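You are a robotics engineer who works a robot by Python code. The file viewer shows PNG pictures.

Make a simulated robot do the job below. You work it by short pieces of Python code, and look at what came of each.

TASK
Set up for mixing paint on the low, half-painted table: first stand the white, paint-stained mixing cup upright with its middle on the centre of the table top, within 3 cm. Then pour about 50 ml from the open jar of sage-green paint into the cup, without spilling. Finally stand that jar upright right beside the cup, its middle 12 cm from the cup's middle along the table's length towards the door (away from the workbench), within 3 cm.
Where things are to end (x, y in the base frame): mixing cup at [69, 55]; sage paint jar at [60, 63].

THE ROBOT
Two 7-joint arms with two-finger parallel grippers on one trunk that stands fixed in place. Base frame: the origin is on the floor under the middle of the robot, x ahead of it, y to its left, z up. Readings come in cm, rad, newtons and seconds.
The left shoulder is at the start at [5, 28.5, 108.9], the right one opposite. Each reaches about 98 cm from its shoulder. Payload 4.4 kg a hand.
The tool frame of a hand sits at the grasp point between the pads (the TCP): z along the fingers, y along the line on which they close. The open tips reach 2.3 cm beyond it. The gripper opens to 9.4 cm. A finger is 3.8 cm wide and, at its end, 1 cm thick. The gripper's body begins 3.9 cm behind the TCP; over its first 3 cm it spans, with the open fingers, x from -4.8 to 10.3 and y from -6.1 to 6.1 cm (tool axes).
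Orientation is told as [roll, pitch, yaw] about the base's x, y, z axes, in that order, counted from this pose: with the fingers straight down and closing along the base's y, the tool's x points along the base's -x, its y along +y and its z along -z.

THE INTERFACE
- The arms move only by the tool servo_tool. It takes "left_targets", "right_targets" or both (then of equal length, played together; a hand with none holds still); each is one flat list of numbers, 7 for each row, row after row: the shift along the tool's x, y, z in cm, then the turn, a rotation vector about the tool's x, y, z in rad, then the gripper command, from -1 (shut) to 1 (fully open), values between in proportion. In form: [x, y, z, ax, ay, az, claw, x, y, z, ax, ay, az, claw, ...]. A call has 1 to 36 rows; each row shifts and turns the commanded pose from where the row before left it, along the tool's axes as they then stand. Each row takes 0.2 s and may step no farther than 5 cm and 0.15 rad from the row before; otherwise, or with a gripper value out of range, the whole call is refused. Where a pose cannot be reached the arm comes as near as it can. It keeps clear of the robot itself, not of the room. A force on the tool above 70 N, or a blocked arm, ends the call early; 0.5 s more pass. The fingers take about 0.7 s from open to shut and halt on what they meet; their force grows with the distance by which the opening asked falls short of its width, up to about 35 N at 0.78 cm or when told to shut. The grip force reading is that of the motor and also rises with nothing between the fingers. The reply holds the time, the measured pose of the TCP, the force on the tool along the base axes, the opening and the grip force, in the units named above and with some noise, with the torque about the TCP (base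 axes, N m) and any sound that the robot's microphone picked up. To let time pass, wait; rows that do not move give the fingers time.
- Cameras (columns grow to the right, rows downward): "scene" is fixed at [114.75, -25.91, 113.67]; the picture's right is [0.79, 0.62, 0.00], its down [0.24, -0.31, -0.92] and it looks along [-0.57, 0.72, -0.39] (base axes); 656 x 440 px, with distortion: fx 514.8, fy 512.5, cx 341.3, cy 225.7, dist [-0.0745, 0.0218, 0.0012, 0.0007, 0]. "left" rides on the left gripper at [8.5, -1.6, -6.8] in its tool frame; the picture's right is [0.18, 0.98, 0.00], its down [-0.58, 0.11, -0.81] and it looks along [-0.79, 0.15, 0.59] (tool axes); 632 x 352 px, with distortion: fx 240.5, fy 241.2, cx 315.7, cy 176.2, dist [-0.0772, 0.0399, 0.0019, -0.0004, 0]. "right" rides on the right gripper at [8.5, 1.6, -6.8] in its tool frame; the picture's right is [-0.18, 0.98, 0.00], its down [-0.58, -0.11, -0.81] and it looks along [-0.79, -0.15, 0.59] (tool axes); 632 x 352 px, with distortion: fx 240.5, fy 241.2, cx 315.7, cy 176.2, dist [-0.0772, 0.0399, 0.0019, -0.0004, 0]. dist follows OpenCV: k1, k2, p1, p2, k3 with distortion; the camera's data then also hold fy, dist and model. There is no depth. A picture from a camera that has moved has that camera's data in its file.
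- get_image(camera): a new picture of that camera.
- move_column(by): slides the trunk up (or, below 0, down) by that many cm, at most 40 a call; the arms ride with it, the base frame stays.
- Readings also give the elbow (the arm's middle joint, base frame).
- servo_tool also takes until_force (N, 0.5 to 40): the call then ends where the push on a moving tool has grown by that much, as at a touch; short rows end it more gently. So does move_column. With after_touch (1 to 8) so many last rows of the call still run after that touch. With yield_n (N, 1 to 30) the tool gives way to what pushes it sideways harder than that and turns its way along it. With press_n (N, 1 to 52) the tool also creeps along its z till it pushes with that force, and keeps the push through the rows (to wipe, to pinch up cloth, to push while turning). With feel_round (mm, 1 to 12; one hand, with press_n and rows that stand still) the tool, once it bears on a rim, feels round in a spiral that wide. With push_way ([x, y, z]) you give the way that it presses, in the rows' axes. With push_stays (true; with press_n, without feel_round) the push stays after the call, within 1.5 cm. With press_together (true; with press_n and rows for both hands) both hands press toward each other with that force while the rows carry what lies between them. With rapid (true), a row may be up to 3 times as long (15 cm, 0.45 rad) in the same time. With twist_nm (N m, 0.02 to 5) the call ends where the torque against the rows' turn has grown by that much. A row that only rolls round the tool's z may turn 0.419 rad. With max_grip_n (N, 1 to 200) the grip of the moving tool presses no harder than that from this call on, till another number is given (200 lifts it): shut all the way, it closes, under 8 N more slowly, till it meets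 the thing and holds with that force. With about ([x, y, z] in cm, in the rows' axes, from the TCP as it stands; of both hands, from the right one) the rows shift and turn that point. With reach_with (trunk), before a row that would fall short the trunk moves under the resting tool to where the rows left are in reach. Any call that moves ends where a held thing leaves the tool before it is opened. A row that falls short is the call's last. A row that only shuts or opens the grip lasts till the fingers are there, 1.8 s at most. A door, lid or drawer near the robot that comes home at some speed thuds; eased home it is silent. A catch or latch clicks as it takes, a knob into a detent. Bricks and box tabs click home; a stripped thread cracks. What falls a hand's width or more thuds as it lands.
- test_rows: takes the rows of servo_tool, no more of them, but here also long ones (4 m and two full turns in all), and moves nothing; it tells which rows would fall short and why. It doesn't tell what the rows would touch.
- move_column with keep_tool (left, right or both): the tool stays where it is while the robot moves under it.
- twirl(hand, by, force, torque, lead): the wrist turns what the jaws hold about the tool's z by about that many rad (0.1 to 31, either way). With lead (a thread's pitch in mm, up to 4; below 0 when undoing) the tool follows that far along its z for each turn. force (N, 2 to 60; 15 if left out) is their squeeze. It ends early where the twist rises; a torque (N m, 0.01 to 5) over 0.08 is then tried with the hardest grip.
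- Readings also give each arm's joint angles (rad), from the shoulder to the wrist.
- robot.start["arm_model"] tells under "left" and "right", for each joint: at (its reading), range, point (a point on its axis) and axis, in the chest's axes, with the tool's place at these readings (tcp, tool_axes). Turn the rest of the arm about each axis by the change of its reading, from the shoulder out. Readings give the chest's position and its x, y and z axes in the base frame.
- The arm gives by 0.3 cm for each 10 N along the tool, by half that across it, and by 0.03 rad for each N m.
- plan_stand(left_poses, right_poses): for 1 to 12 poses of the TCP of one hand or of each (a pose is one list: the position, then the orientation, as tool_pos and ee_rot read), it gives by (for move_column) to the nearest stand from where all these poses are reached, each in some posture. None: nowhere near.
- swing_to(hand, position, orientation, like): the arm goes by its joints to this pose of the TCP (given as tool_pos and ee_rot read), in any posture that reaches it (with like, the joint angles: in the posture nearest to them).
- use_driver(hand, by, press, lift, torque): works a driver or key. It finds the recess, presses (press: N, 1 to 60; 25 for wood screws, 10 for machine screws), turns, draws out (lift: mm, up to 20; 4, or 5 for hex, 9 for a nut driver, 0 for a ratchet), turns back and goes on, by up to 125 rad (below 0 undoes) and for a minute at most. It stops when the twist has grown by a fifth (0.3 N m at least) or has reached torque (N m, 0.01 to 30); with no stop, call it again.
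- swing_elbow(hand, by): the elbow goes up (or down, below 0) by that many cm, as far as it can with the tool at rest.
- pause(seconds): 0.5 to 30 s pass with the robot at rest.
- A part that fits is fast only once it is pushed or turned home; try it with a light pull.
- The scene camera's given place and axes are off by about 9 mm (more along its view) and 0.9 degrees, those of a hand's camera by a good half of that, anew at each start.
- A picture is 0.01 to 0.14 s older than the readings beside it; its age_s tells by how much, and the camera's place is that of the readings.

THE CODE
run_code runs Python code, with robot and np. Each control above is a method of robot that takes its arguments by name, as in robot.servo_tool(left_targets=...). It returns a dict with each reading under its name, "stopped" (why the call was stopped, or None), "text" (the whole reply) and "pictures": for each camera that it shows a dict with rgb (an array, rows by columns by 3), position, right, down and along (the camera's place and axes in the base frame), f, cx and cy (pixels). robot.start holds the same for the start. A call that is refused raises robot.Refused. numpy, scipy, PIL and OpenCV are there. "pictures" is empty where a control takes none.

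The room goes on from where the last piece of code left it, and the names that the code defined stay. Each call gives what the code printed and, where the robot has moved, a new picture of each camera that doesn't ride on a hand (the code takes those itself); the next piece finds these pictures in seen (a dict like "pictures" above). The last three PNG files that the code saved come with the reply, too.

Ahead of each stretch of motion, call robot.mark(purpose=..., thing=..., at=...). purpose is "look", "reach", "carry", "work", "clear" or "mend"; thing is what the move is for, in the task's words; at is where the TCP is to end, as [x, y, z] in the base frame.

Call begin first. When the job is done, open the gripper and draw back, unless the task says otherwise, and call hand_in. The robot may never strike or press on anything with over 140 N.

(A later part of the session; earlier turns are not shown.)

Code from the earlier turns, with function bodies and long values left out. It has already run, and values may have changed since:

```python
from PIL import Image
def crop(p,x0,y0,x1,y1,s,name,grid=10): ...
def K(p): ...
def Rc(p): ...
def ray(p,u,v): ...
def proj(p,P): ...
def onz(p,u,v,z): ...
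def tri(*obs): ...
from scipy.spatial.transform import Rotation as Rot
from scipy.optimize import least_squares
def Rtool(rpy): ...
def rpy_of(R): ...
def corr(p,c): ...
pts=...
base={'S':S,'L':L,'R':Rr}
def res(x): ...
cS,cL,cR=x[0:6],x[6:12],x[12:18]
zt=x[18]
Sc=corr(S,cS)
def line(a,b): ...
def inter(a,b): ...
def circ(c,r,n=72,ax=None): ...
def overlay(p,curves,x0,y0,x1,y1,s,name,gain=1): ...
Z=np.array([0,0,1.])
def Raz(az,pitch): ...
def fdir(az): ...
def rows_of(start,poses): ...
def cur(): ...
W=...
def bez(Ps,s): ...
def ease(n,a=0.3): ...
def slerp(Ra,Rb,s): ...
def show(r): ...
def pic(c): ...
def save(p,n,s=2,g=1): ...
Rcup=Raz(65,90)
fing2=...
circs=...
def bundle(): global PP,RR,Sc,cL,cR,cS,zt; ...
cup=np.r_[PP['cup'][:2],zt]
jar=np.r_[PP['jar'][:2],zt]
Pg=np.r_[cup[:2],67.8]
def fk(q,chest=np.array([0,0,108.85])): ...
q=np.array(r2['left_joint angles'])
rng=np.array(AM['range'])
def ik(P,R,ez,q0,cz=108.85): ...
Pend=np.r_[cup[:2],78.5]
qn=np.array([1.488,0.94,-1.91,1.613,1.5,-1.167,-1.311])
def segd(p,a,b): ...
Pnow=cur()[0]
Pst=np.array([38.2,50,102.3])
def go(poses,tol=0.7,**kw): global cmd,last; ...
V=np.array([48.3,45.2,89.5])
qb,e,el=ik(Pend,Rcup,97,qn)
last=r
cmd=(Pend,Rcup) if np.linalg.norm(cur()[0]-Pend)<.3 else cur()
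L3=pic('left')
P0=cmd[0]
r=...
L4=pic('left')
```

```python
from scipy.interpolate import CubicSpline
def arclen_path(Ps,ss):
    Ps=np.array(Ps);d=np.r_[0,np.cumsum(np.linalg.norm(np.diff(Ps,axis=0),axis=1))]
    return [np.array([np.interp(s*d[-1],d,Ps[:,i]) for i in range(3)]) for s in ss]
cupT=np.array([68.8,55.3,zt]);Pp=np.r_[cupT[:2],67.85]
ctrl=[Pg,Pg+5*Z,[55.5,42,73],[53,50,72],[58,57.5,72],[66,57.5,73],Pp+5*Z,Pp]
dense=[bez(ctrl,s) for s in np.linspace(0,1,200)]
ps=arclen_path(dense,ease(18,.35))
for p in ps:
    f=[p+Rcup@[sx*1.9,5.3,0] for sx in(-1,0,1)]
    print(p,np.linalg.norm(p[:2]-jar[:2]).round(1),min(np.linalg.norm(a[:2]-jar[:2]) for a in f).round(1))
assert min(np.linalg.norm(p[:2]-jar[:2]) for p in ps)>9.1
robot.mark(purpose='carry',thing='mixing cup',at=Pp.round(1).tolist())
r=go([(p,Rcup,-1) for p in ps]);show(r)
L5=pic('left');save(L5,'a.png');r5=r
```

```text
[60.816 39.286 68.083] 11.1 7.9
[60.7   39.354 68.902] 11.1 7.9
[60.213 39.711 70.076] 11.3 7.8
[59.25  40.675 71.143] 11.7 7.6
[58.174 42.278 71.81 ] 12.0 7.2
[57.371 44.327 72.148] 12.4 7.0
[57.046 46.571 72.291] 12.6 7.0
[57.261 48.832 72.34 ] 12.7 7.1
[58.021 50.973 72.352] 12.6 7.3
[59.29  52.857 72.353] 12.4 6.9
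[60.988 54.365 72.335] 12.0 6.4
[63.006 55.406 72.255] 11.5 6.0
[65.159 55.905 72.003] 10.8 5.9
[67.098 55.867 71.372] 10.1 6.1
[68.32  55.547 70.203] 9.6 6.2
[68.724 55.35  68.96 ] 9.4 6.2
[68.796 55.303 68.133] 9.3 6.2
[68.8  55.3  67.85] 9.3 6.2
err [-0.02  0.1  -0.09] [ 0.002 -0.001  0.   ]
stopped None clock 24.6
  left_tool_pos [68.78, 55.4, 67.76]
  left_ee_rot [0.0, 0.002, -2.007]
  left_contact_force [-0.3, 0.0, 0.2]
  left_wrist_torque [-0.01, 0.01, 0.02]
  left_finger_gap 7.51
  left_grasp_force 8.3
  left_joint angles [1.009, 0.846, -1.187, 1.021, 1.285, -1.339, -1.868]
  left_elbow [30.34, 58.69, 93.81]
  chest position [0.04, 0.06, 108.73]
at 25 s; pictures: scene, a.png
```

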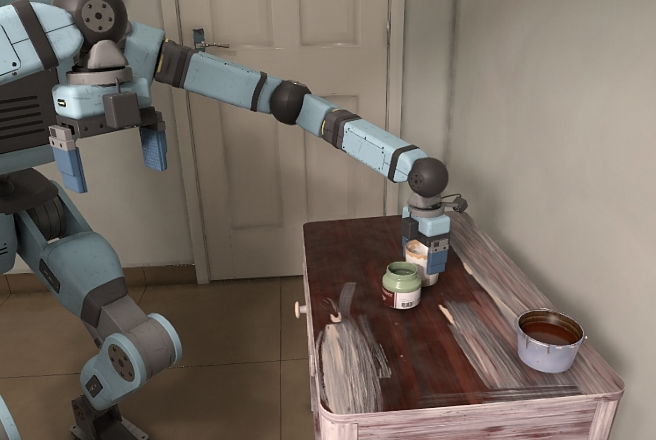

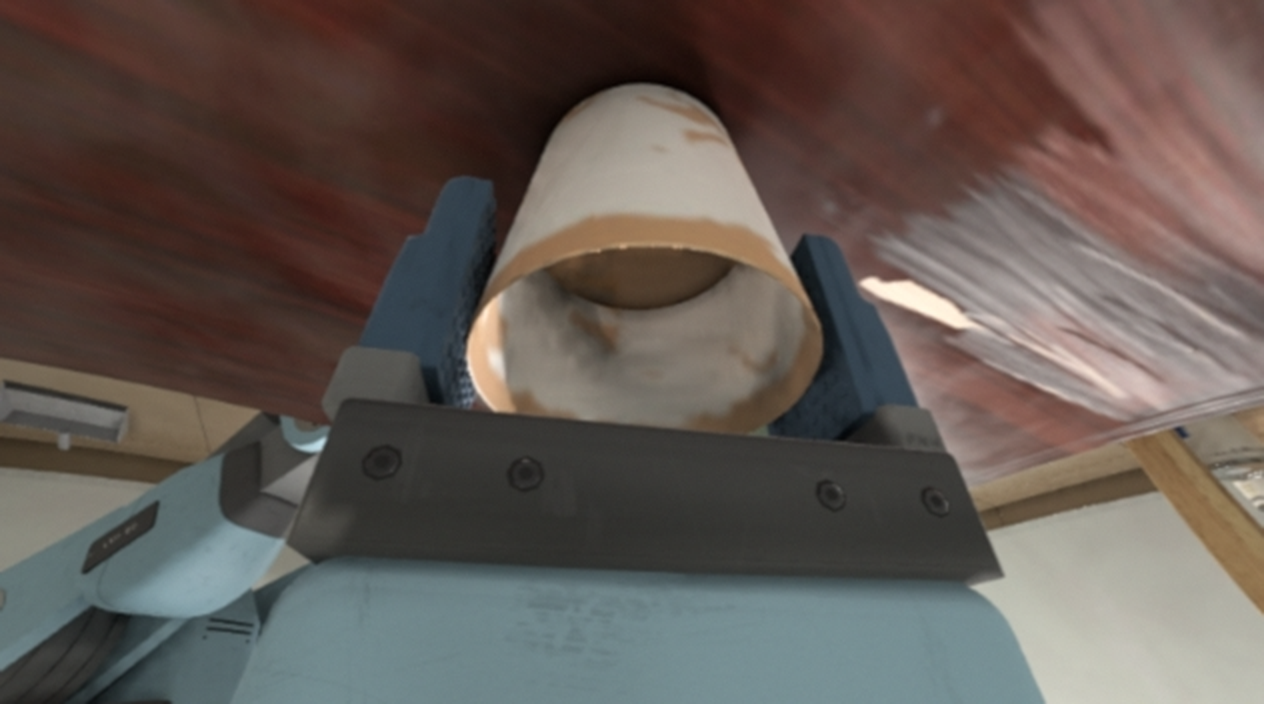

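```python
AZ=62;Rj=Raz(AZ,30)
Ppre=jar-2.5*fdir(AZ)+11.3*Z
robot.mark(purpose='clear',thing='mixing cup',at=[68.8,55.3,72.5])
r=go([(Pp,Rcup,1)]);print(r['left_finger_gap'],r['left_contact_force'])
assert r['left_finger_gap']>9.2
robot.mark(purpose='reach',thing='sage paint jar',at=(jar-.8*fdir(AZ)+3.75*Z).round(1).tolist())
ctrl=[Pp,Pp+4*Z,Pp+7*Z,Pp+9*Z,Ppre+4*Z,Ppre]
dense=[bez(ctrl,s) for s in np.linspace(0,1,200)]
n=14;ps=arclen_path(dense,ease(n,.25))
rs=np.r_[np.zeros(4),ease(n-4,.3)]
path=[(p,slerp(Rcup,Rj,s),1) for p,s in zip(ps,rs)]
def fingerpts(p,R,half=4.7):
    return np.array([p+R@[sx,sy*(half+t),z] for sx in(-1.9,-1,0,1,1.9) for sy in(-1,1) for t in(0,1.2) for z in(2.3,1,0,-2,-3.9)])
def clear(Ps,c,r,h):
    d=np.linalg.norm(Ps[:,:2]-c[:2],axis=1)-r;v=Ps[:,2]-c[2]-h
    return np.where((d>0)&(v>0),np.hypot(d,v),np.maximum(d,v)).min()
cl=[(clear(fingerpts(p,R),cupT,3.85,7.4).round(1),clear(fingerpts(p,R),jar,3.65,6.9).round(1)) for p,R,g in path];print(np.array(cl).T)
assert np.min(cl)>=.6
r=go(path);show(r)
L6=pic('left');S6=pic('scene');r6=r
overlay(corr(L6,cL),[circ(cupT+7.4*Z,3.85),circ(PP['jar'],2.88)],0,0,632,352,2,'a.png')
```

```text
err [-0.02  0.1  -0.08] [ 0.002 -0.001  0.   ]
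9.4 [0.5, -0.2, 0.2]
[[0.8 0.8 0.8 1.1 2.4 3.4 4.  4.4 4.7 5.  5.4 5.6 5.4 5.2]
 [2.5 2.5 2.5 2.7 3.4 3.9 4.2 4.3 4.3 4.  3.5 2.9 2.3 2. ]]
err [ 0.101 -0.096  0.073] [ 0.001 -0.003  0.   ]
stopped None clock 28.5
  left_tool_pos [68.53, 43.73, 73.14]
  left_ee_rot [0.004, 1.049, -2.056]
  left_contact_force [-0.5, -0.9, 0.7]
  left_wrist_torque [-0.02, -0.01, 0.0]
  left_finger_gap 9.4
  left_grasp_force 0.0
  left_joint angles [1.089, 0.764, -1.529, 1.478, 0.25, -1.635, -1.159]
  left_elbow [32.94, 56.36, 94.02]
  chest position [0.03, 0.01, 108.93]
at 28 s; pictures: scene, a.png
```

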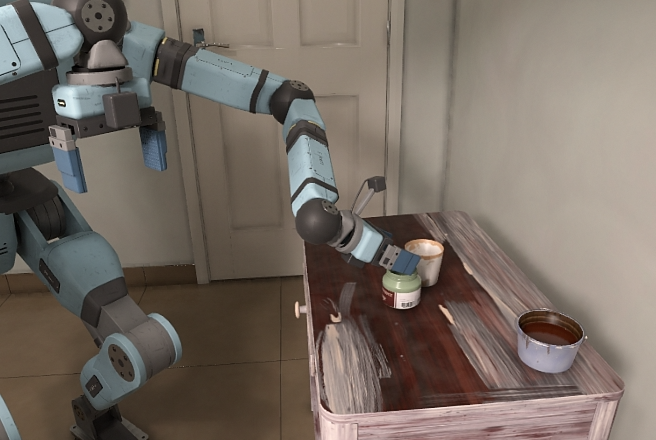

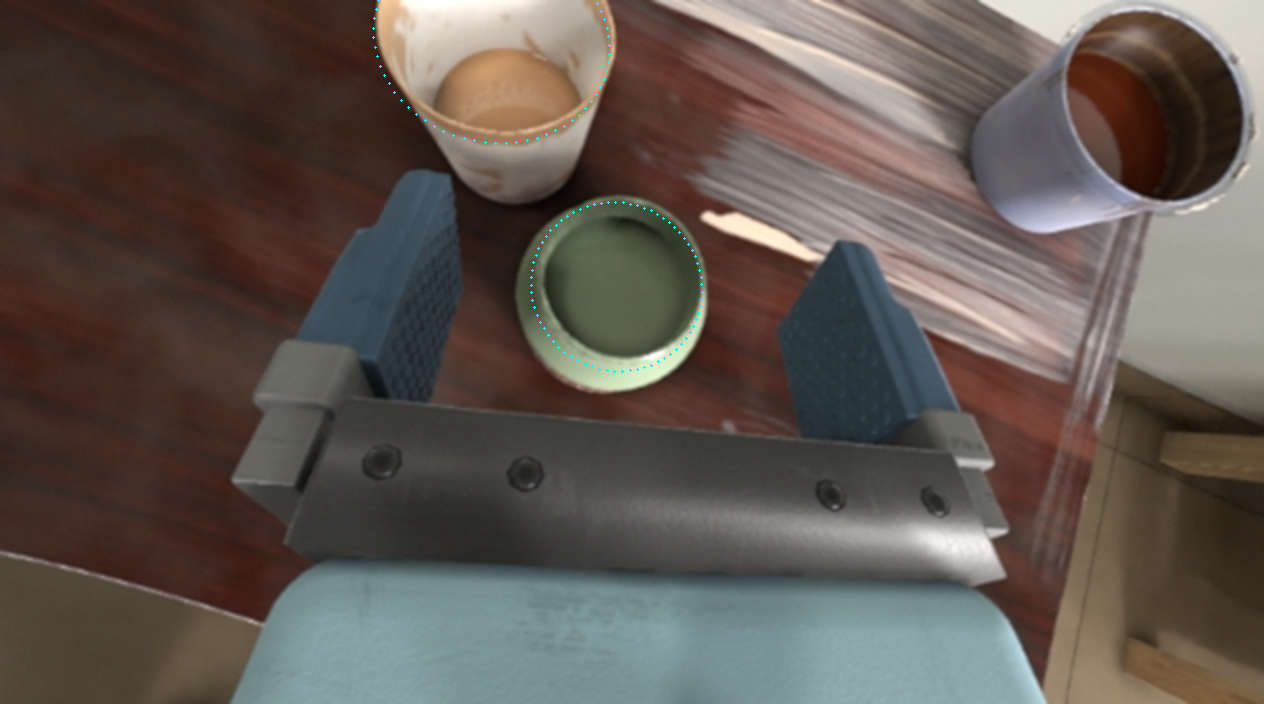

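```python
def avgpic(c,n=6):
    ps=[pic(c) for i in range(n)];p=dict(ps[-1])
    p['rgb']=np.mean([q['rgb'] for q in ps],0).round().astype(np.uint8)
    for k in('position','right','down','along'):p[k]=np.mean([q[k] for q in ps],0)
    return p
L6=avgpic('left');S6=avgpic('scene')
b=dict(L6);b['rgb']=np.clip(L6['rgb']*1.4,0,255).astype(np.uint8)
crop(b,245,85,370,205,8,'a.png');crop(L6,175,0,320,110,8,'b.png');crop(S6,340,205,460,320,8,'c.png')
tare=[]
for i in range(2):
    r=robot.pause(seconds=1.5);tare.append(r.get('left_mean force'))
print(tare);print(r['text'])
```

```text
[[0.04, -0.04, 0.12], [0.05, -0.24, -0.1]]
clock: 31.5
left_tool_pos: [68.53, 43.73, 73.14]
left_ee_rot: [0.003, 1.049, -2.058]
left_contact_force: [0.2, 0.1, 0.5]
left_mean force: [0.05, -0.24, -0.1]
left_wrist_torque: [-0.01, -0.03, 0.02]
left_finger_gap: 9.4
left_grasp_force: 0.0
left_joint angles: [1.089, 0.764, -1.527, 1.478, 0.25, -1.635, -1.161]
left_elbow: [33.25, 55.89, 94.34]
right_tool_pos: [56.86, 1.27, 98.06]
right_ee_rot: [0.0, 0.001, 0.0]
right_contact_force: [-0.1, -0.1, 0.5]
right_mean force: [-0.21, -0.11, 0.14]
right_wrist_torque: [0.02, -0.02, -0.01]
right_finger_gap: 9.4
right_grasp_force: 0.1
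right_joint angles: [1.445, 0.227, -1.285, 1.599, -1.689, 1.829, -1.803]
right_elbow: [46.09, -36.23, 104.1]
trunk travel left (down, up): [-16.8, 39.6]
chest position: [0.03, 0.01, 108.93]
chest axes: [[1.0, 0.0, 0.0], [0.0, 1.0, 0.0], [0.0, 0.0, 1.0]]
at 31 s; pictures: scene, a.png, b.png, c.png
```

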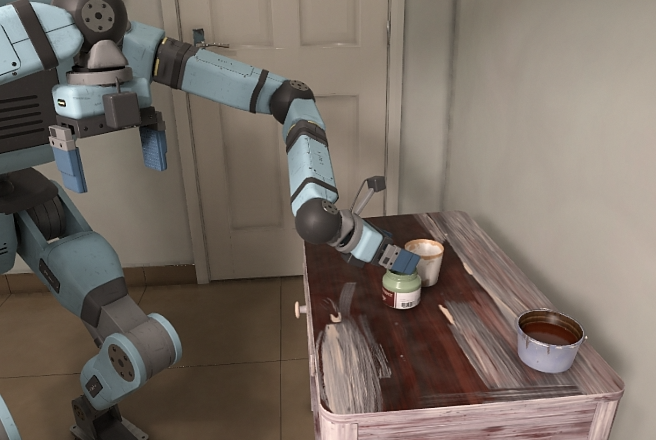

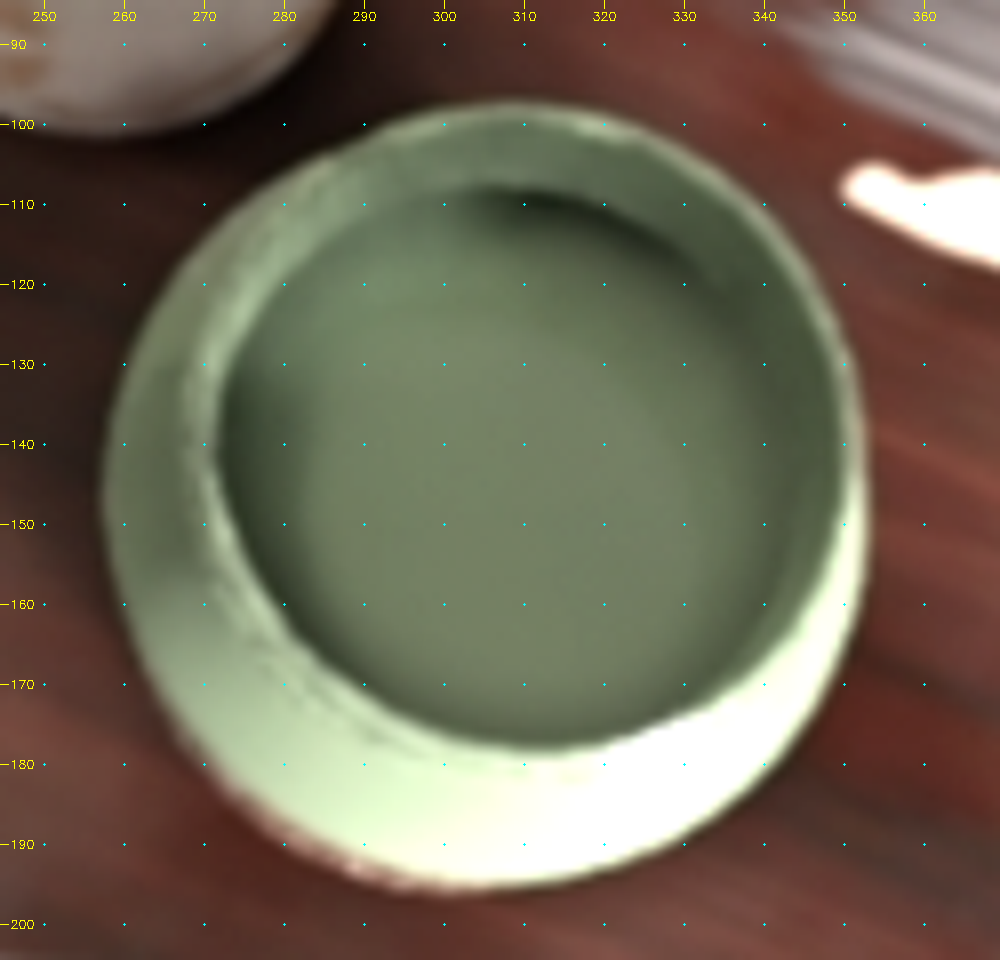

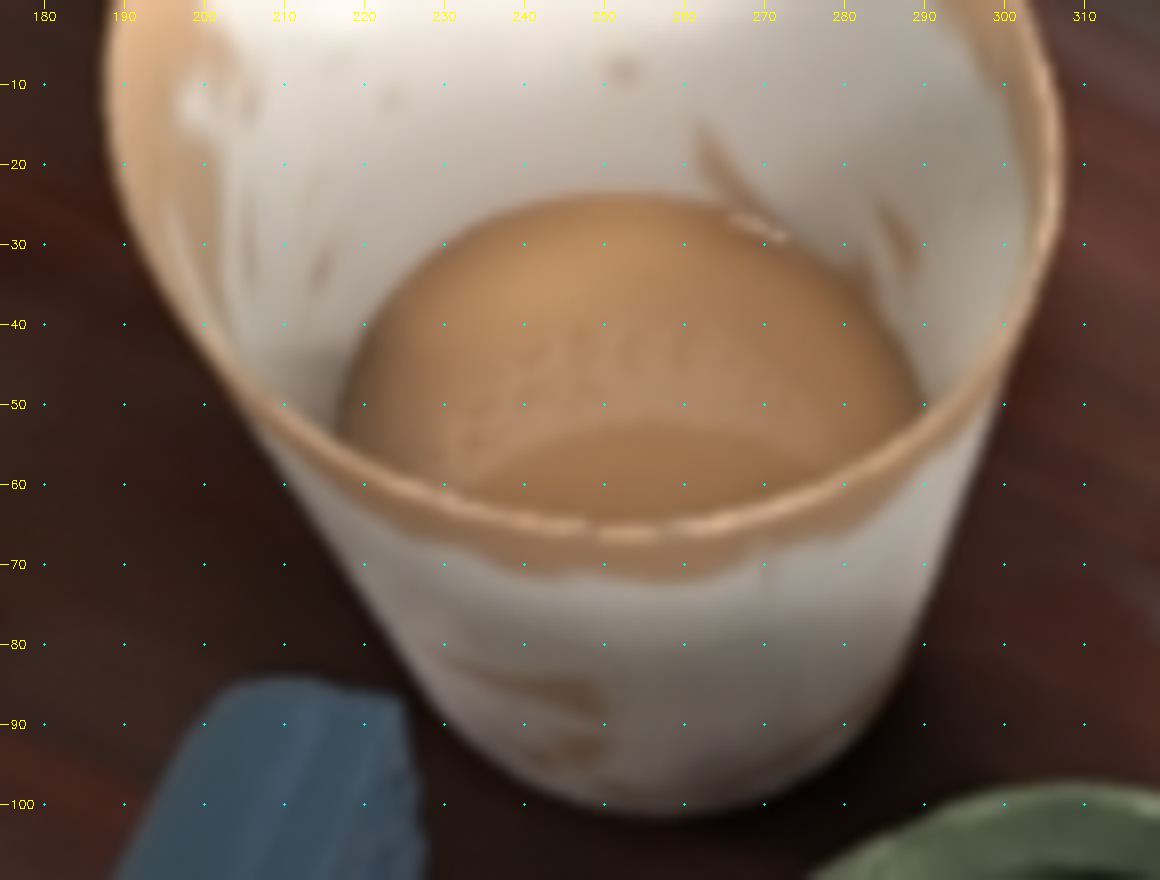

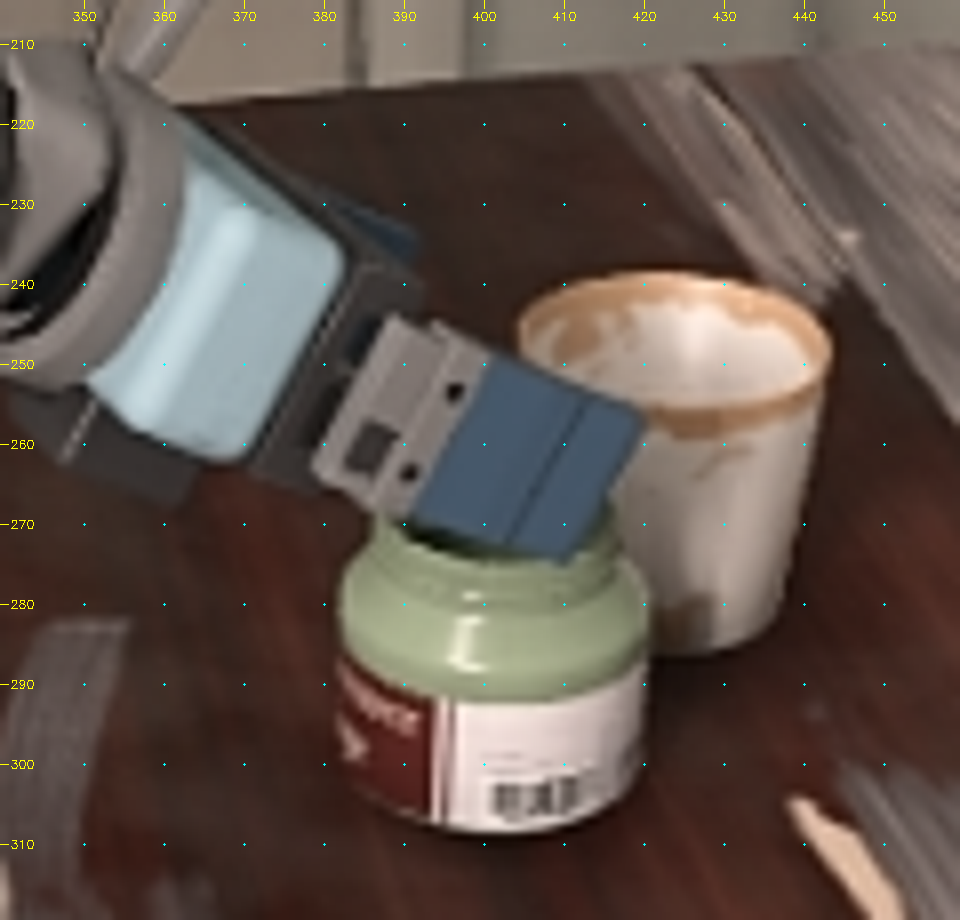

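```python
base['L6']=L6
pts['s1'][1]['L6']=(363.5,213.2)
pts['st1'][1]['L6']=(350.3,107.3)
pts['cup2']=(0,{'S':(424,247.3),'L6':(248.5,22)})
circs['jar']=[('L6',[(271.3,140),(274,153),(281,164.5),(292,173),(311,178.3),(330,174),(343,164),(349.5,150),(350,140),(347,126),(338,111),(325,102.5),(308,99.7)])]
circs['cup2']=[('L6',[(187.3,10),(189.5,24),(197,38),(210,53),(230,63.3),(253,67.3),(275,63.3),(292,52.5),(302,40),(307.2,22),(305.5,8)])]
pts['cup2'][1]['L6']=tuple(proj(corr(L6,cL),[68.85,55.55,69.17])[0])
Pa,Ra=np.array(r6['left_tool_pos']),Rtool(r6['left_ee_rot'])
fing2+=[('S',Pa,Ra,1,5.7,420.3,257),('S',Pa,Ra,-1,5.7,410,275.3)]
for i in range(2):
    bundle();pts['cup2'][1]['L6']=tuple(proj(corr(L6,cL),PP['cup2'])[0])
print(PP['cup2'],RR)
L6c=corr(L6,cL)
liq6=[(216.5,52),(221,39),(230,29.5),(240,25),(252,23.3),(264,25.3),(277,31.5),(285,40.5),(289.7,49)]
for h in np.arange(2,3.2,.2):
    rr=np.array([np.linalg.norm(onz(L6c,u,v,zt+h)[:2]-PP['cup2'][:2]) for u,v in liq6]);print(round(h,1),rr.mean().round(3),rr.std().round(3))
nk=[(280,118.5),(290,111),(305,107.4),(320,109.7),(332,117)]
for h in np.arange(5,6.2,.2):
    rr=np.array([np.linalg.norm(onz(L6c,u,v,zt+h)[:2]-PP['jar'][:2]) for u,v in nk]);print('neck',round(h,1),rr.mean().round(3),rr.std().round(3), np.linalg.norm(onz(Sc,401,268.6,zt+h)[:2]-PP['jar'][:2]))
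b=dict(L4);b['rgb']=np.clip(L4['rgb']*1.2,0,255).astype(np.uint8);crop(b,430,0,632,70,7,'a.png')
```

```text
[[-0.916 -0.509 -1.122 -0.006 -0.015  0.003]
 [-0.192  0.003 -0.437  0.001  0.008 -0.004]
 [ 0.057 -0.068  0.637  0.001  0.003  0.01 ]] [61.901  1.83   2.199  3.865  2.7    3.901] 58.36878677045352 121
[60.839 39.316 69.329] [69.793 46.084 68.802]
[[-0.918 -0.51  -1.122 -0.006 -0.015  0.003]
 [-0.193  0.003 -0.437  0.001  0.008 -0.005]
 [ 0.057 -0.068  0.636  0.001  0.003  0.01 ]] [61.902  1.83   2.199  3.864  2.7    3.903] 53.766889588363995 121
[60.839 39.316 69.33 ] [69.792 46.084 68.803]
[68.962 55.422 69.356] {'cup': np.float64(3.864082032843134), 'jar': np.float64(2.69984610012723), 'cup2': np.float64(3.902775178995072)}
2.0 3.494 0.102
2.2 3.375 0.071
2.4 3.259 0.043
2.6 3.145 0.038
2.8 3.034 0.065
3.0 2.925 0.103
3.2 2.82 0.145
neck 5.0 2.896 0.039 3.2829330309872393
neck 5.2 2.823 0.023 2.9108590044985476
neck 5.4 2.752 0.008 2.539252360747348
neck 5.6 2.68 0.015 2.1683534094836694
neck 5.8 2.61 0.032 1.798600015191102
neck 6.0 2.539 0.051 1.4308805226988317
neck 6.2 2.47 0.07 1.067299243511385
at 31 s; pictures: a.png
```

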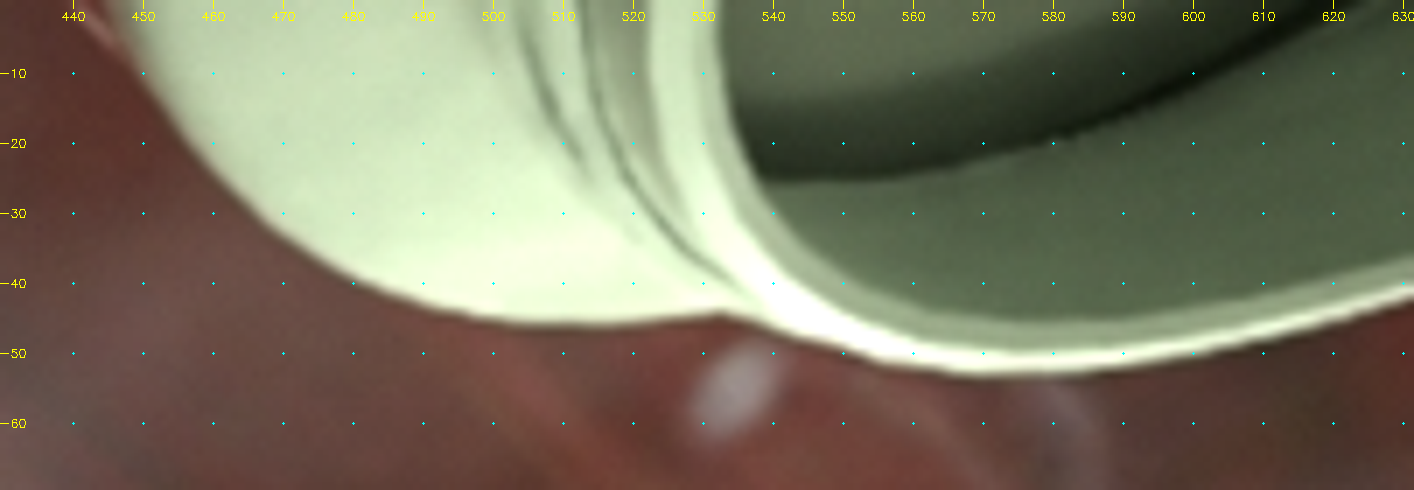

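```python
L4c=corr(L4,cL);J=PP['jar']
print('rim in',[np.linalg.norm(onz(L4c,u,v,J[2])[:2]-J[:2]).round(2) for u,v in((532.5,5),(537,23),(550,39),(575,45.3),(600,43.3),(630,36.5))])
for h in (5.2,5.4,5.6):print('neck',h,[float(np.linalg.norm(onz(L4c,u,v,zt+h)[:2]-J[:2]).round(2)) for u,v in((545,25),(570,22.3),(600,12),(620,2))])
for h in (3.6,3.9,4.2,4.5,4.8):print('liq',h,[float(np.linalg.norm(onz(L4c,u,v,zt+h)[:2]-J[:2]).round(2)) for u,v in((540,14.5),(560,12),(580,5.5),(590,1))])
jar=np.r_[J[:2],zt];cupT=np.r_[PP['cup2'][:2],zt]
Pj=jar-.8*fdir(AZ)+3.8*Z
robot.mark(purpose='reach',thing='sage paint jar',at=Pj.round(1).tolist())
P0=cmd[0]
path=[(bez([P0,Pj],s),Rj,1) for s in ease(7,.4)]
cl=[(clear(fingerpts(p,R),cupT,3.85,7.4).round(1),clear(fingerpts(p,R),jar,3.65,6.9).round(1)) for p,R,g in path];print(np.array(cl).T)
r=go(path);show(r)
L7=pic('left')
if not r['stopped'] and np.linalg.norm(r['left_contact_force'])<2.5:
    r=go([(Pj,Rj,-1)],max_grip_n=25);show(r)
L8=avgpic('left');S8=avgpic('scene');save(L8,'a.png');r8=r;crop(S8,300,205,460,330,7,'c.png')
```

```text
rim in [np.float64(2.63), np.float64(2.6), np.float64(2.57), np.float64(2.52), np.float64(2.49), np.float64(2.48)]
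neck 5.2 [2.65, 2.71, 2.73, 2.71]
neck 5.4 [2.58, 2.59, 2.58, 2.54]
neck 5.6 [2.52, 2.49, 2.43, 2.38]
liq 3.6 [3.09, 3.3, 3.45, 3.49]
liq 3.9 [2.92, 3.09, 3.2, 3.24]
liq 4.2 [2.77, 2.89, 2.97, 2.99]
liq 4.5 [2.63, 2.7, 2.75, 2.75]
liq 4.8 [2.52, 2.54, 2.54, 2.53]
[[5.1 4.3 3.2 2.6 2.2 2.  1.9]
 [1.6 1.1 1.  1.  1.  1.  1.1]]
err [-0.087 -0.008 -0.012] [-0.    -0.002  0.001]
stopped None clock 33.3
  left_tool_pos [69.33, 45.37, 65.69]
  left_ee_rot [0.004, 1.048, -2.055]
  left_contact_force [-0.4, 0.3, 0.6]
  left_wrist_torque [0.02, -0.03, -0.02]
  left_finger_gap 9.4
  left_grasp_force 0.1
  left_joint angles [1.023, 0.696, -1.566, 1.297, 0.215, -1.503, -1.1]
  left_elbow [33.63, 53.92, 91.37]
  chest position [0.03, 0.01, 108.94]
err [-0.087  0.032 -0.032] [-0.    -0.002  0.001]
stopped None clock 34.4
  left_tool_pos [69.33, 45.41, 65.67]
  left_ee_rot [0.004, 1.048, -2.055]
  left_contact_force [-0.1, 0.0, -0.2]
  left_wrist_torque [-0.04, -0.04, 0.02]
  left_finger_gap 7.2
  left_grasp_force 23.0
  left_joint angles [1.023, 0.696, -1.566, 1.297, 0.215, -1.501, -1.1]
  left_elbow [33.63, 53.92, 91.37]
  chest position [0.03, 0.01, 108.94]
at 34 s; pictures: scene, a.png, c.png
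```

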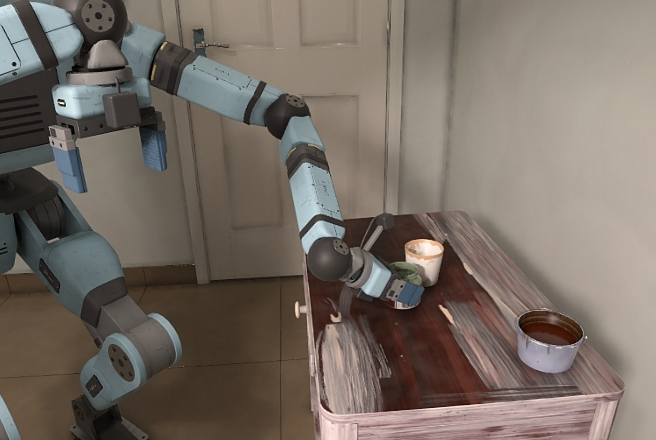

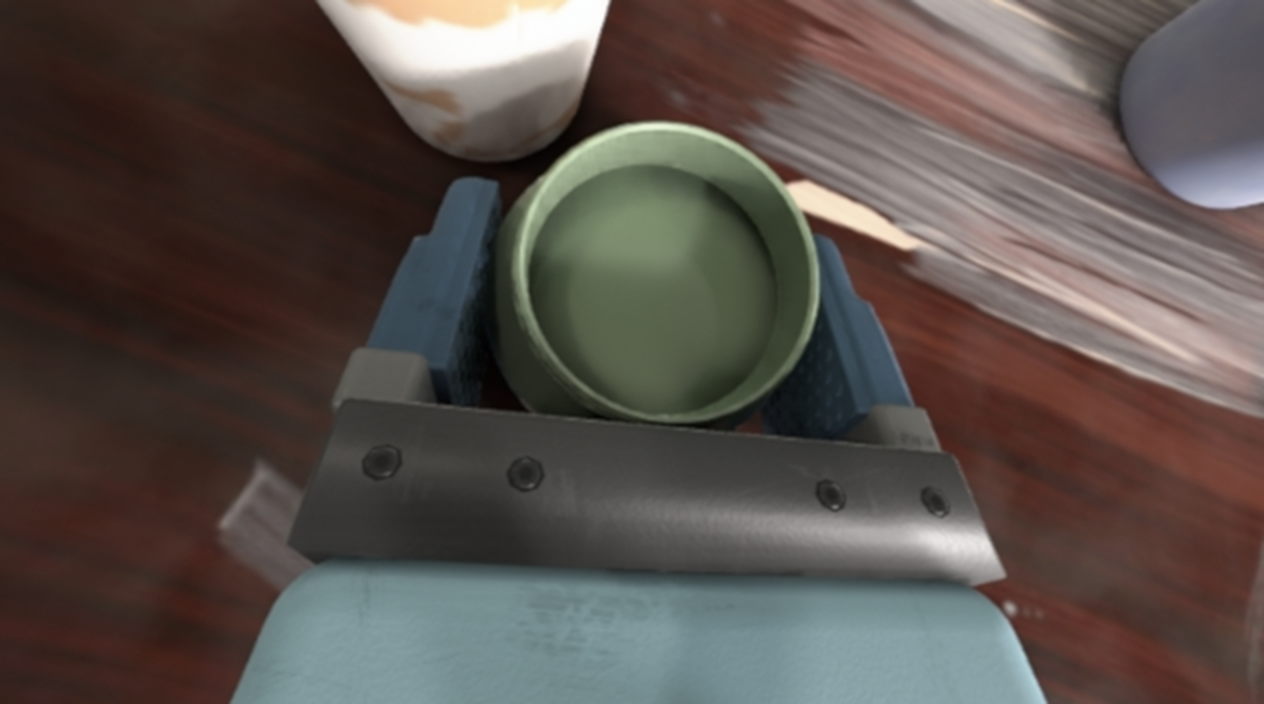

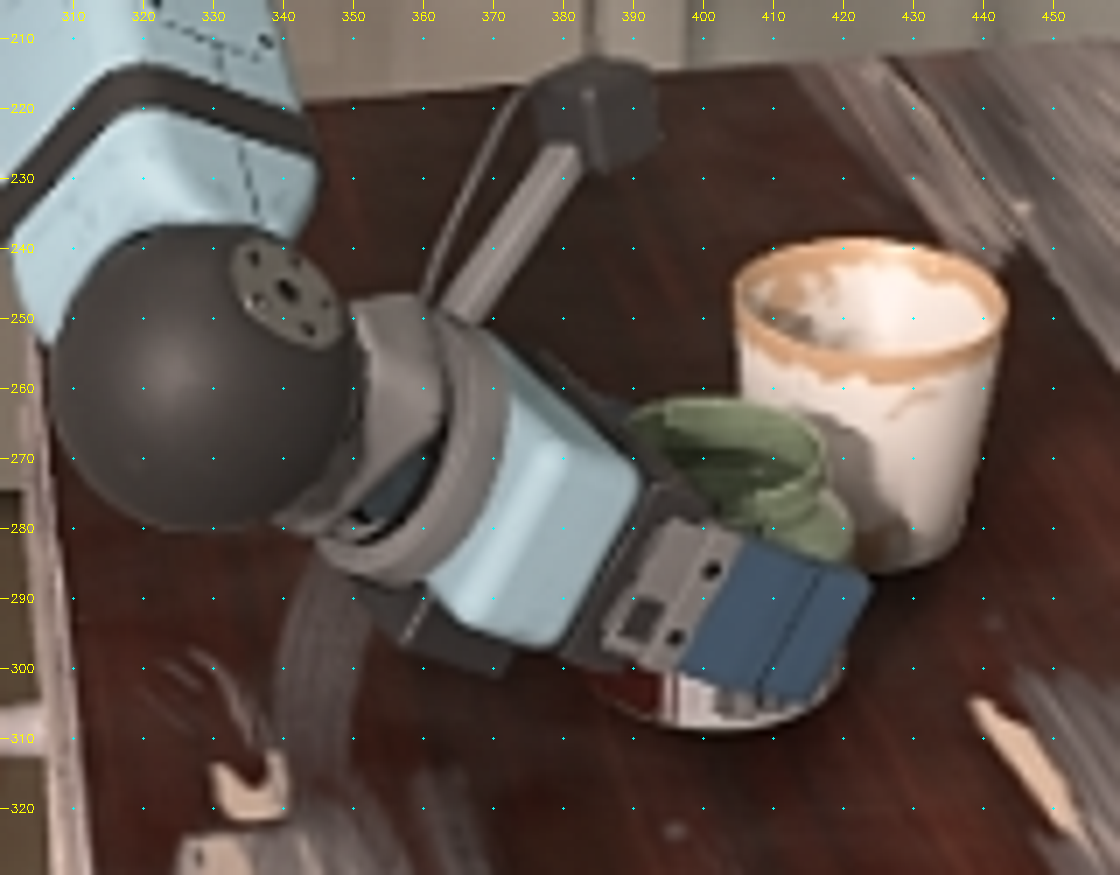

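```python
L8c=corr(L8,cL)
rim=[(264.3,140),(268,113),(285,83),(305,69),(328,63.7),(360,71),(388,95),(403,122),(405.5,140),(397,170),(370,199),(332,208.3),(300,197),(275,170)]
Q=np.array([onz(L8c,u,v,J[2]) for u,v in rim])
s=least_squares(lambda x:np.linalg.norm(Q[:,:2]-x[:2],axis=1)-x[2],[*J[:2],2.7]);print(s.x,s.fun.std())
Pm,Rm=cur()
jar_t=Rm.T@(np.r_[s.x[:2],zt]-Pm); print('jar base in tool',jar_t,'axis',Rm.T@Z)
overlay(L8c,[circ(np.r_[s.x[:2],J[2]],s.x[2]),circ(np.r_[s.x[:2],zt+5.35],s.x[2])],230,45,430,225,6,'a.png',1.2)
def rin(z): return np.interp(z,[0.3,.6,4.2,4.7,5.35,6.9],[3.2,3.43,3.43,3.25,2.68,2.68])
zs=np.arange(.3,6.9,.01)+.005
def vol(th,d):
    # volume under the level plane: -x sin + z cos < d
    t=np.radians(max(th,1e-3));r=rin(zs);x0=np.clip((zs*np.cos(t)-d)/np.sin(t),-r,r)
    return ((r*r*np.arccos(x0/r)-x0*np.sqrt(r*r-x0*x0)).sum()*.01)
def cap(th): t=np.radians(th);return vol(th,-2.68*np.sin(t)+6.9*np.cos(t))
print([(h,round(vol(0,h))) for h in(3.4,3.7,4,4.3)])
print([(t,round(cap(t))) for t in range(30,91,3)])
```

```text
[69.927 45.938  2.624] 0.0346994280127154
jar base in tool [-2.892  0.273  2.528] axis [ 0.866  0.002 -0.499]
[(3.4, 114), (3.7, 125), (4, 136), (4.3, 147)]
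[(30, 174), (33, 167), (36, 160), (39, 152), (42, 144), (45, 134), (48, 124), (51, 113), (54, 102), (57, 91), (60, 81), (63, 72), (66, 63), (69, 54), (72, 47), (75, 39), (78, 32), (81, 26), (84, 20), (87, 14), (90, 10)]
at 34 s; pictures: a.png
```

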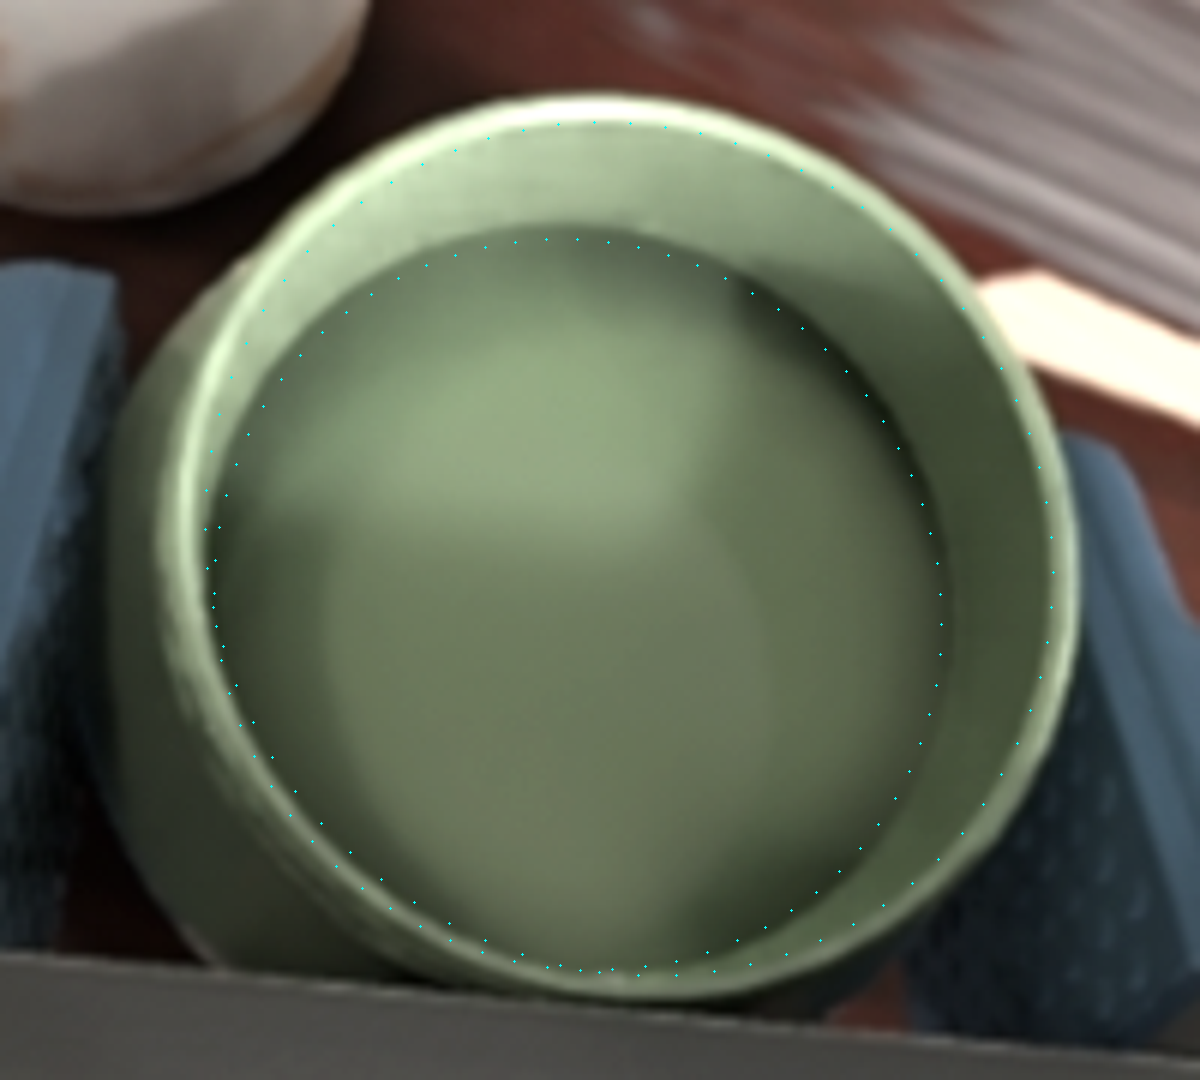

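```python
cupT=np.array([68.85,55.4,zt])
jar_t=np.array([jar_t[0],0.05,jar_t[2]])
ax_t=np.array([np.cos(np.radians(30)),0,-.5]);fw_t=np.array([.5,0,np.cos(np.radians(30))])
JA=np.array([fw_t,np.cross(ax_t,fw_t),ax_t]).T
lip_t=jar_t+6.9*ax_t+2.8*fw_t
def rout(z): return np.interp(z,[0,4.4,4.9,5.5,6.9],[3.68,3.68,3.5,3.0,2.92])
jp=np.vstack([circ(np.array([0,0,z]),rout(z),48) for z in np.linspace(0,6.9,36)]+[circ(np.zeros(3),r_,36) for r_ in(1,2,3)])@JA.T+jar_t
bodyp=np.array([[x,y,z] for x in np.linspace(-4.8,3,8) for y in np.linspace(-6.1,6.1,9) for z in(-3.9,-6.9)])
def allclear(p,R):
    A=np.vstack([jp@R.T+p,fingerpts(p,R,3.6),bodyp@R.T+p]);return clear(A,cupT,3.9,7.45)
AZP=50
def pourpose(th,off=-1.3,az=AZP,gap=0.7):
    R=Raz(az,30+th)
    for h in np.arange(8.5,17,.02):
        p=cupT+off*fdir(az)+h*Z-R@lip_t
        if allclear(p,R)>=gap:return p,R,h
for th in(0,20,30,38,45,50,55,60,65,70):
    p,R,h=pourpose(th);print(th,p,round(h-7.45,2))
Pe,Re,_=pourpose(40)
ctrl=[Pj,Pj+4*Z,Pj+8*Z,Pj+[-1,0.5,9],Pe+[1.5,-2,1.5],Pe]
dense=[bez(ctrl,s) for s in np.linspace(0,1,200)]
n=20;ps=arclen_path(dense,ease(n,.35))
rs=np.r_[np.zeros(5),ease(n-5,.4)]
path=[(p,Raz(AZ+(AZP-AZ)*s,30+40*s),-1) for p,s in zip(ps,rs)]
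for (p,R,g),s in zip(path,rs):print(p,round(40*s),round(allclear(p,R),2),round((jp@R.T+p)[:,2].min()-zt,2),np.linalg.norm((p+R@lip_t-cupT)[:2]).round(1))
more=[(*pourpose(t)[:2],-1) for t in(50,60,70,78,40,0)]+[(np.r_[60.2,63.4,74],Raz(40,30),-1),(np.r_[59.6,62.9,65.7],Raz(40,30),-1)]
print(robot.test_rows(left_targets=rows_of(cmd,path+more))['text'])
```

```text
0 [65.699 51.722 73.831] 7.61
20 [65.148 51.065 75.112] 7.49
30 [64.997 50.886 75.542] 7.13
38 [64.942 50.821 74.956] 5.89
45 [64.942 50.821 74.474] 4.83
50 [64.97  50.854 74.304] 4.25
55 [65.021 50.915 74.209] 3.75
60 [65.094 51.002 74.185] 3.33
65 [65.189 51.115 74.21 ] 2.97
70 [65.306 51.254 74.241] 2.63
[69.417 45.378 65.811] 0 1.76 0.14 7.3
[69.417 45.378 66.133] 0 1.76 0.46 7.3
[69.416 45.378 66.651] 0 1.76 0.98 7.3
[69.411 45.381 67.34 ] 0 1.76 1.67 7.3
[69.398 45.389 68.165] 0 1.75 2.49 7.3
[69.367 45.41  69.083] 0 1.74 3.37 7.2
[69.307 45.456 70.048] 2 1.81 4.23 7.1
[69.205 45.541 71.013] 4 1.79 5.03 7.0
[69.041 45.688 71.961] 7 1.78 5.77 6.7
[68.793 45.932 72.87 ] 11 1.77 6.45 6.4
[68.44  46.305 73.695] 14 1.72 7.04 5.9
[67.984 46.825 74.378] 18 1.62 7.52 5.2
[67.456 47.466 74.881] 22 1.46 7.83 4.5
[66.892 48.185 75.196] 26 1.3 7.98 3.6
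[66.344 48.91  75.329] 29 1.16 7.97 2.8
[65.855 49.572 75.306] 33 1.02 7.84 2.2
[65.455 50.116 75.174] 36 0.92 7.63 1.7
[65.166 50.509 74.999] 38 0.82 7.4 1.4
[64.994 50.74  74.856] 40 0.74 7.23 1.3
[64.938 50.815 74.801] 40 0.71 7.17 1.3
every row is in reach
at 34 s; pictures: scene
```

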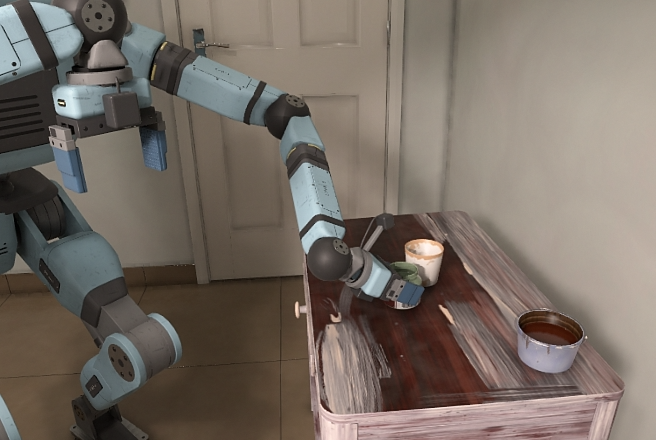

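```python
robot.mark(purpose='carry',thing='sage paint jar',at=Pe.round(1).tolist())
r=go(path);show(r)
r=robot.pause(seconds=6);last=r;print(r['left_mean force'],r['right_mean force']);w0=r['left_mean force'][2]
L9=avgpic('left');S9=avgpic('scene');r9=r
def cupr(h): return 3.2+(h-2.5)*(3.75-3.2)/(7.4-2.5)
overlay(corr(L9,cL),[circ(cupT+7.43*Z,3.86),circ(cupT+2.5*Z,3.2)],200,0,460,230,4,'a.png',1.2)
crop(S9,360,170,470,295,8,'c.png')
```

```text
err [0.002 0.075 0.059] [-0.002  0.001  0.001]
stopped None clock 38.8
  left_tool_pos [64.94, 50.89, 74.86]
  left_ee_rot [0.0, 0.347, -2.268]
  left_contact_force [-0.1, 0.2, -2.5]
  left_wrist_torque [0.02, -0.01, 0.01]
  left_finger_gap 7.2
  left_grasp_force 22.7
  left_joint angles [1.103, 1.028, -1.361, 1.524, 0.99, -1.309, -1.691]
  left_elbow [25.94, 63.71, 98.72]
  chest position [0.03, 0.03, 108.88]
[0.07, 0.06, -2.29] [0.03, -0.03, 0.08]
at 45 s; pictures: scene, a.png, c.png
```

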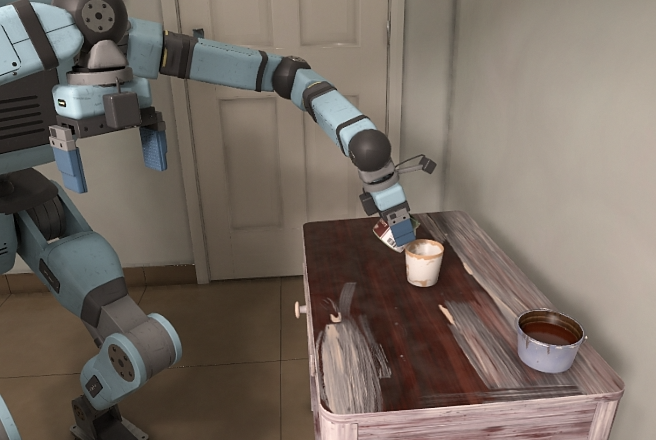

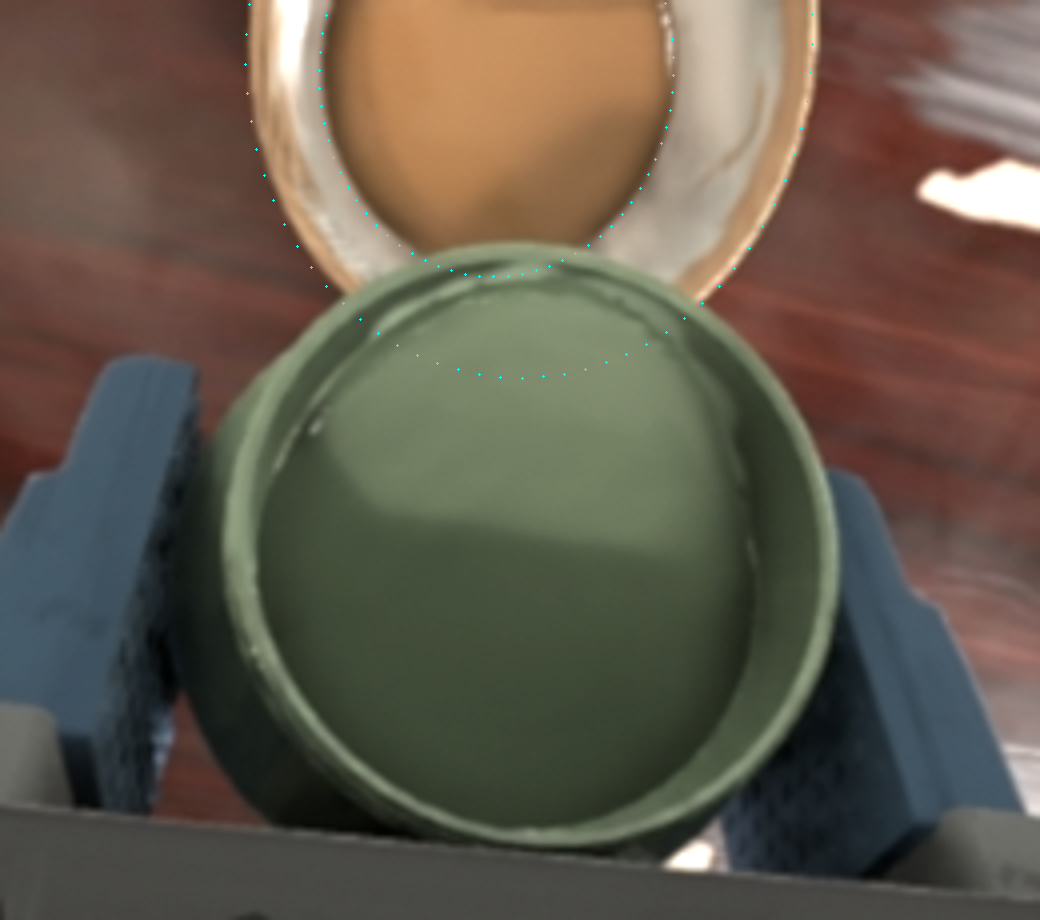

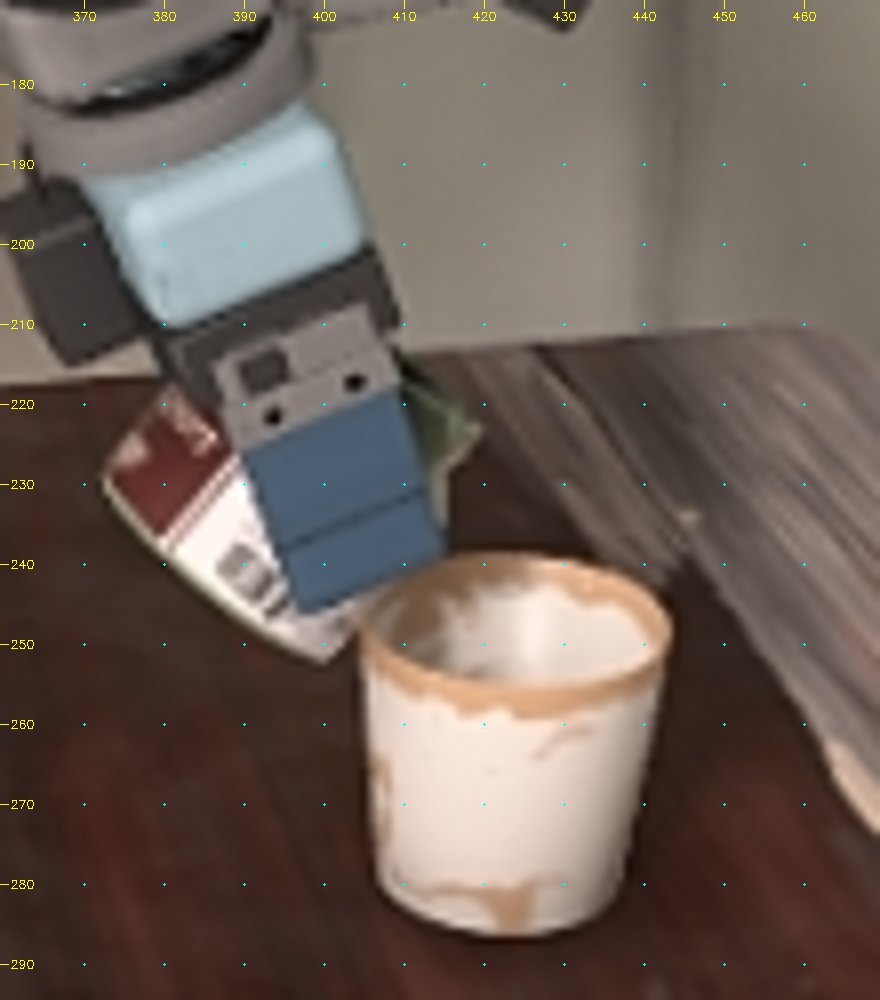

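```python
th=40
def tilt(to,n,a=.3):
    global th
    path=[(*pourpose(th+(to-th)*s)[:2],-1) for s in ease(n,a)]
    robot.mark(purpose='work',thing='sage paint jar',at=path[-1][0].round(1).tolist())
    r=go(path);th=to;return r
def strip(ps,box,s,name,cols=4,g=1):
    x0,y0,x1,y1=box
    ims=[np.array(Image.fromarray(np.clip(p['rgb'][y0:y1,x0:x1]*float(g),0,255).astype(np.uint8)).resize(((x1-x0)*s,(y1-y0)*s),Image.BICUBIC)) for p in ps]
    while len(ims)%cols: ims.append(ims[0]*0)
    Image.fromarray(np.vstack([np.hstack(ims[i:i+cols]) for i in range(0,len(ims),cols)])).save(name)
r=tilt(54,10);show(r)
Ls=[pic('left')];Ss=[pic('scene')]
for d in(1,2,3):
    r=robot.pause(seconds=d);last=r;print(r['clock'],r['left_mean force']);Ls.append(pic('left'));Ss.append(pic('scene'))
strip(Ls,(220,0,440,150),3,'a.png',2,1.2);strip(Ss,(365,195,460,295),5,'b.png',2)
```

```text
err [ 0.021 -0.02   0.072] [ 0.    -0.     0.002]
stopped None clock 47.5
  left_tool_pos [65.03, 50.88, 74.3]
  left_ee_rot [0.0, 0.105, -2.267]
  left_contact_force [0.6, -0.7, -1.8]
  left_wrist_torque [0.0, 0.0, 0.02]
  left_finger_gap 7.19
  left_grasp_force 22.4
  left_joint angles [1.096, 0.997, -1.312, 1.401, 1.239, -1.356, -1.855]
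  left_elbow [27.14, 62.66, 98.25]
  chest position [0.05, 0.02, 108.88]
48.5 [0.05, -0.15, -1.97]
50.6 [-0.06, -0.01, -1.8]
53.6 [0.02, -0.33, -1.6]
at 54 s; pictures: scene, a.png, b.png
```

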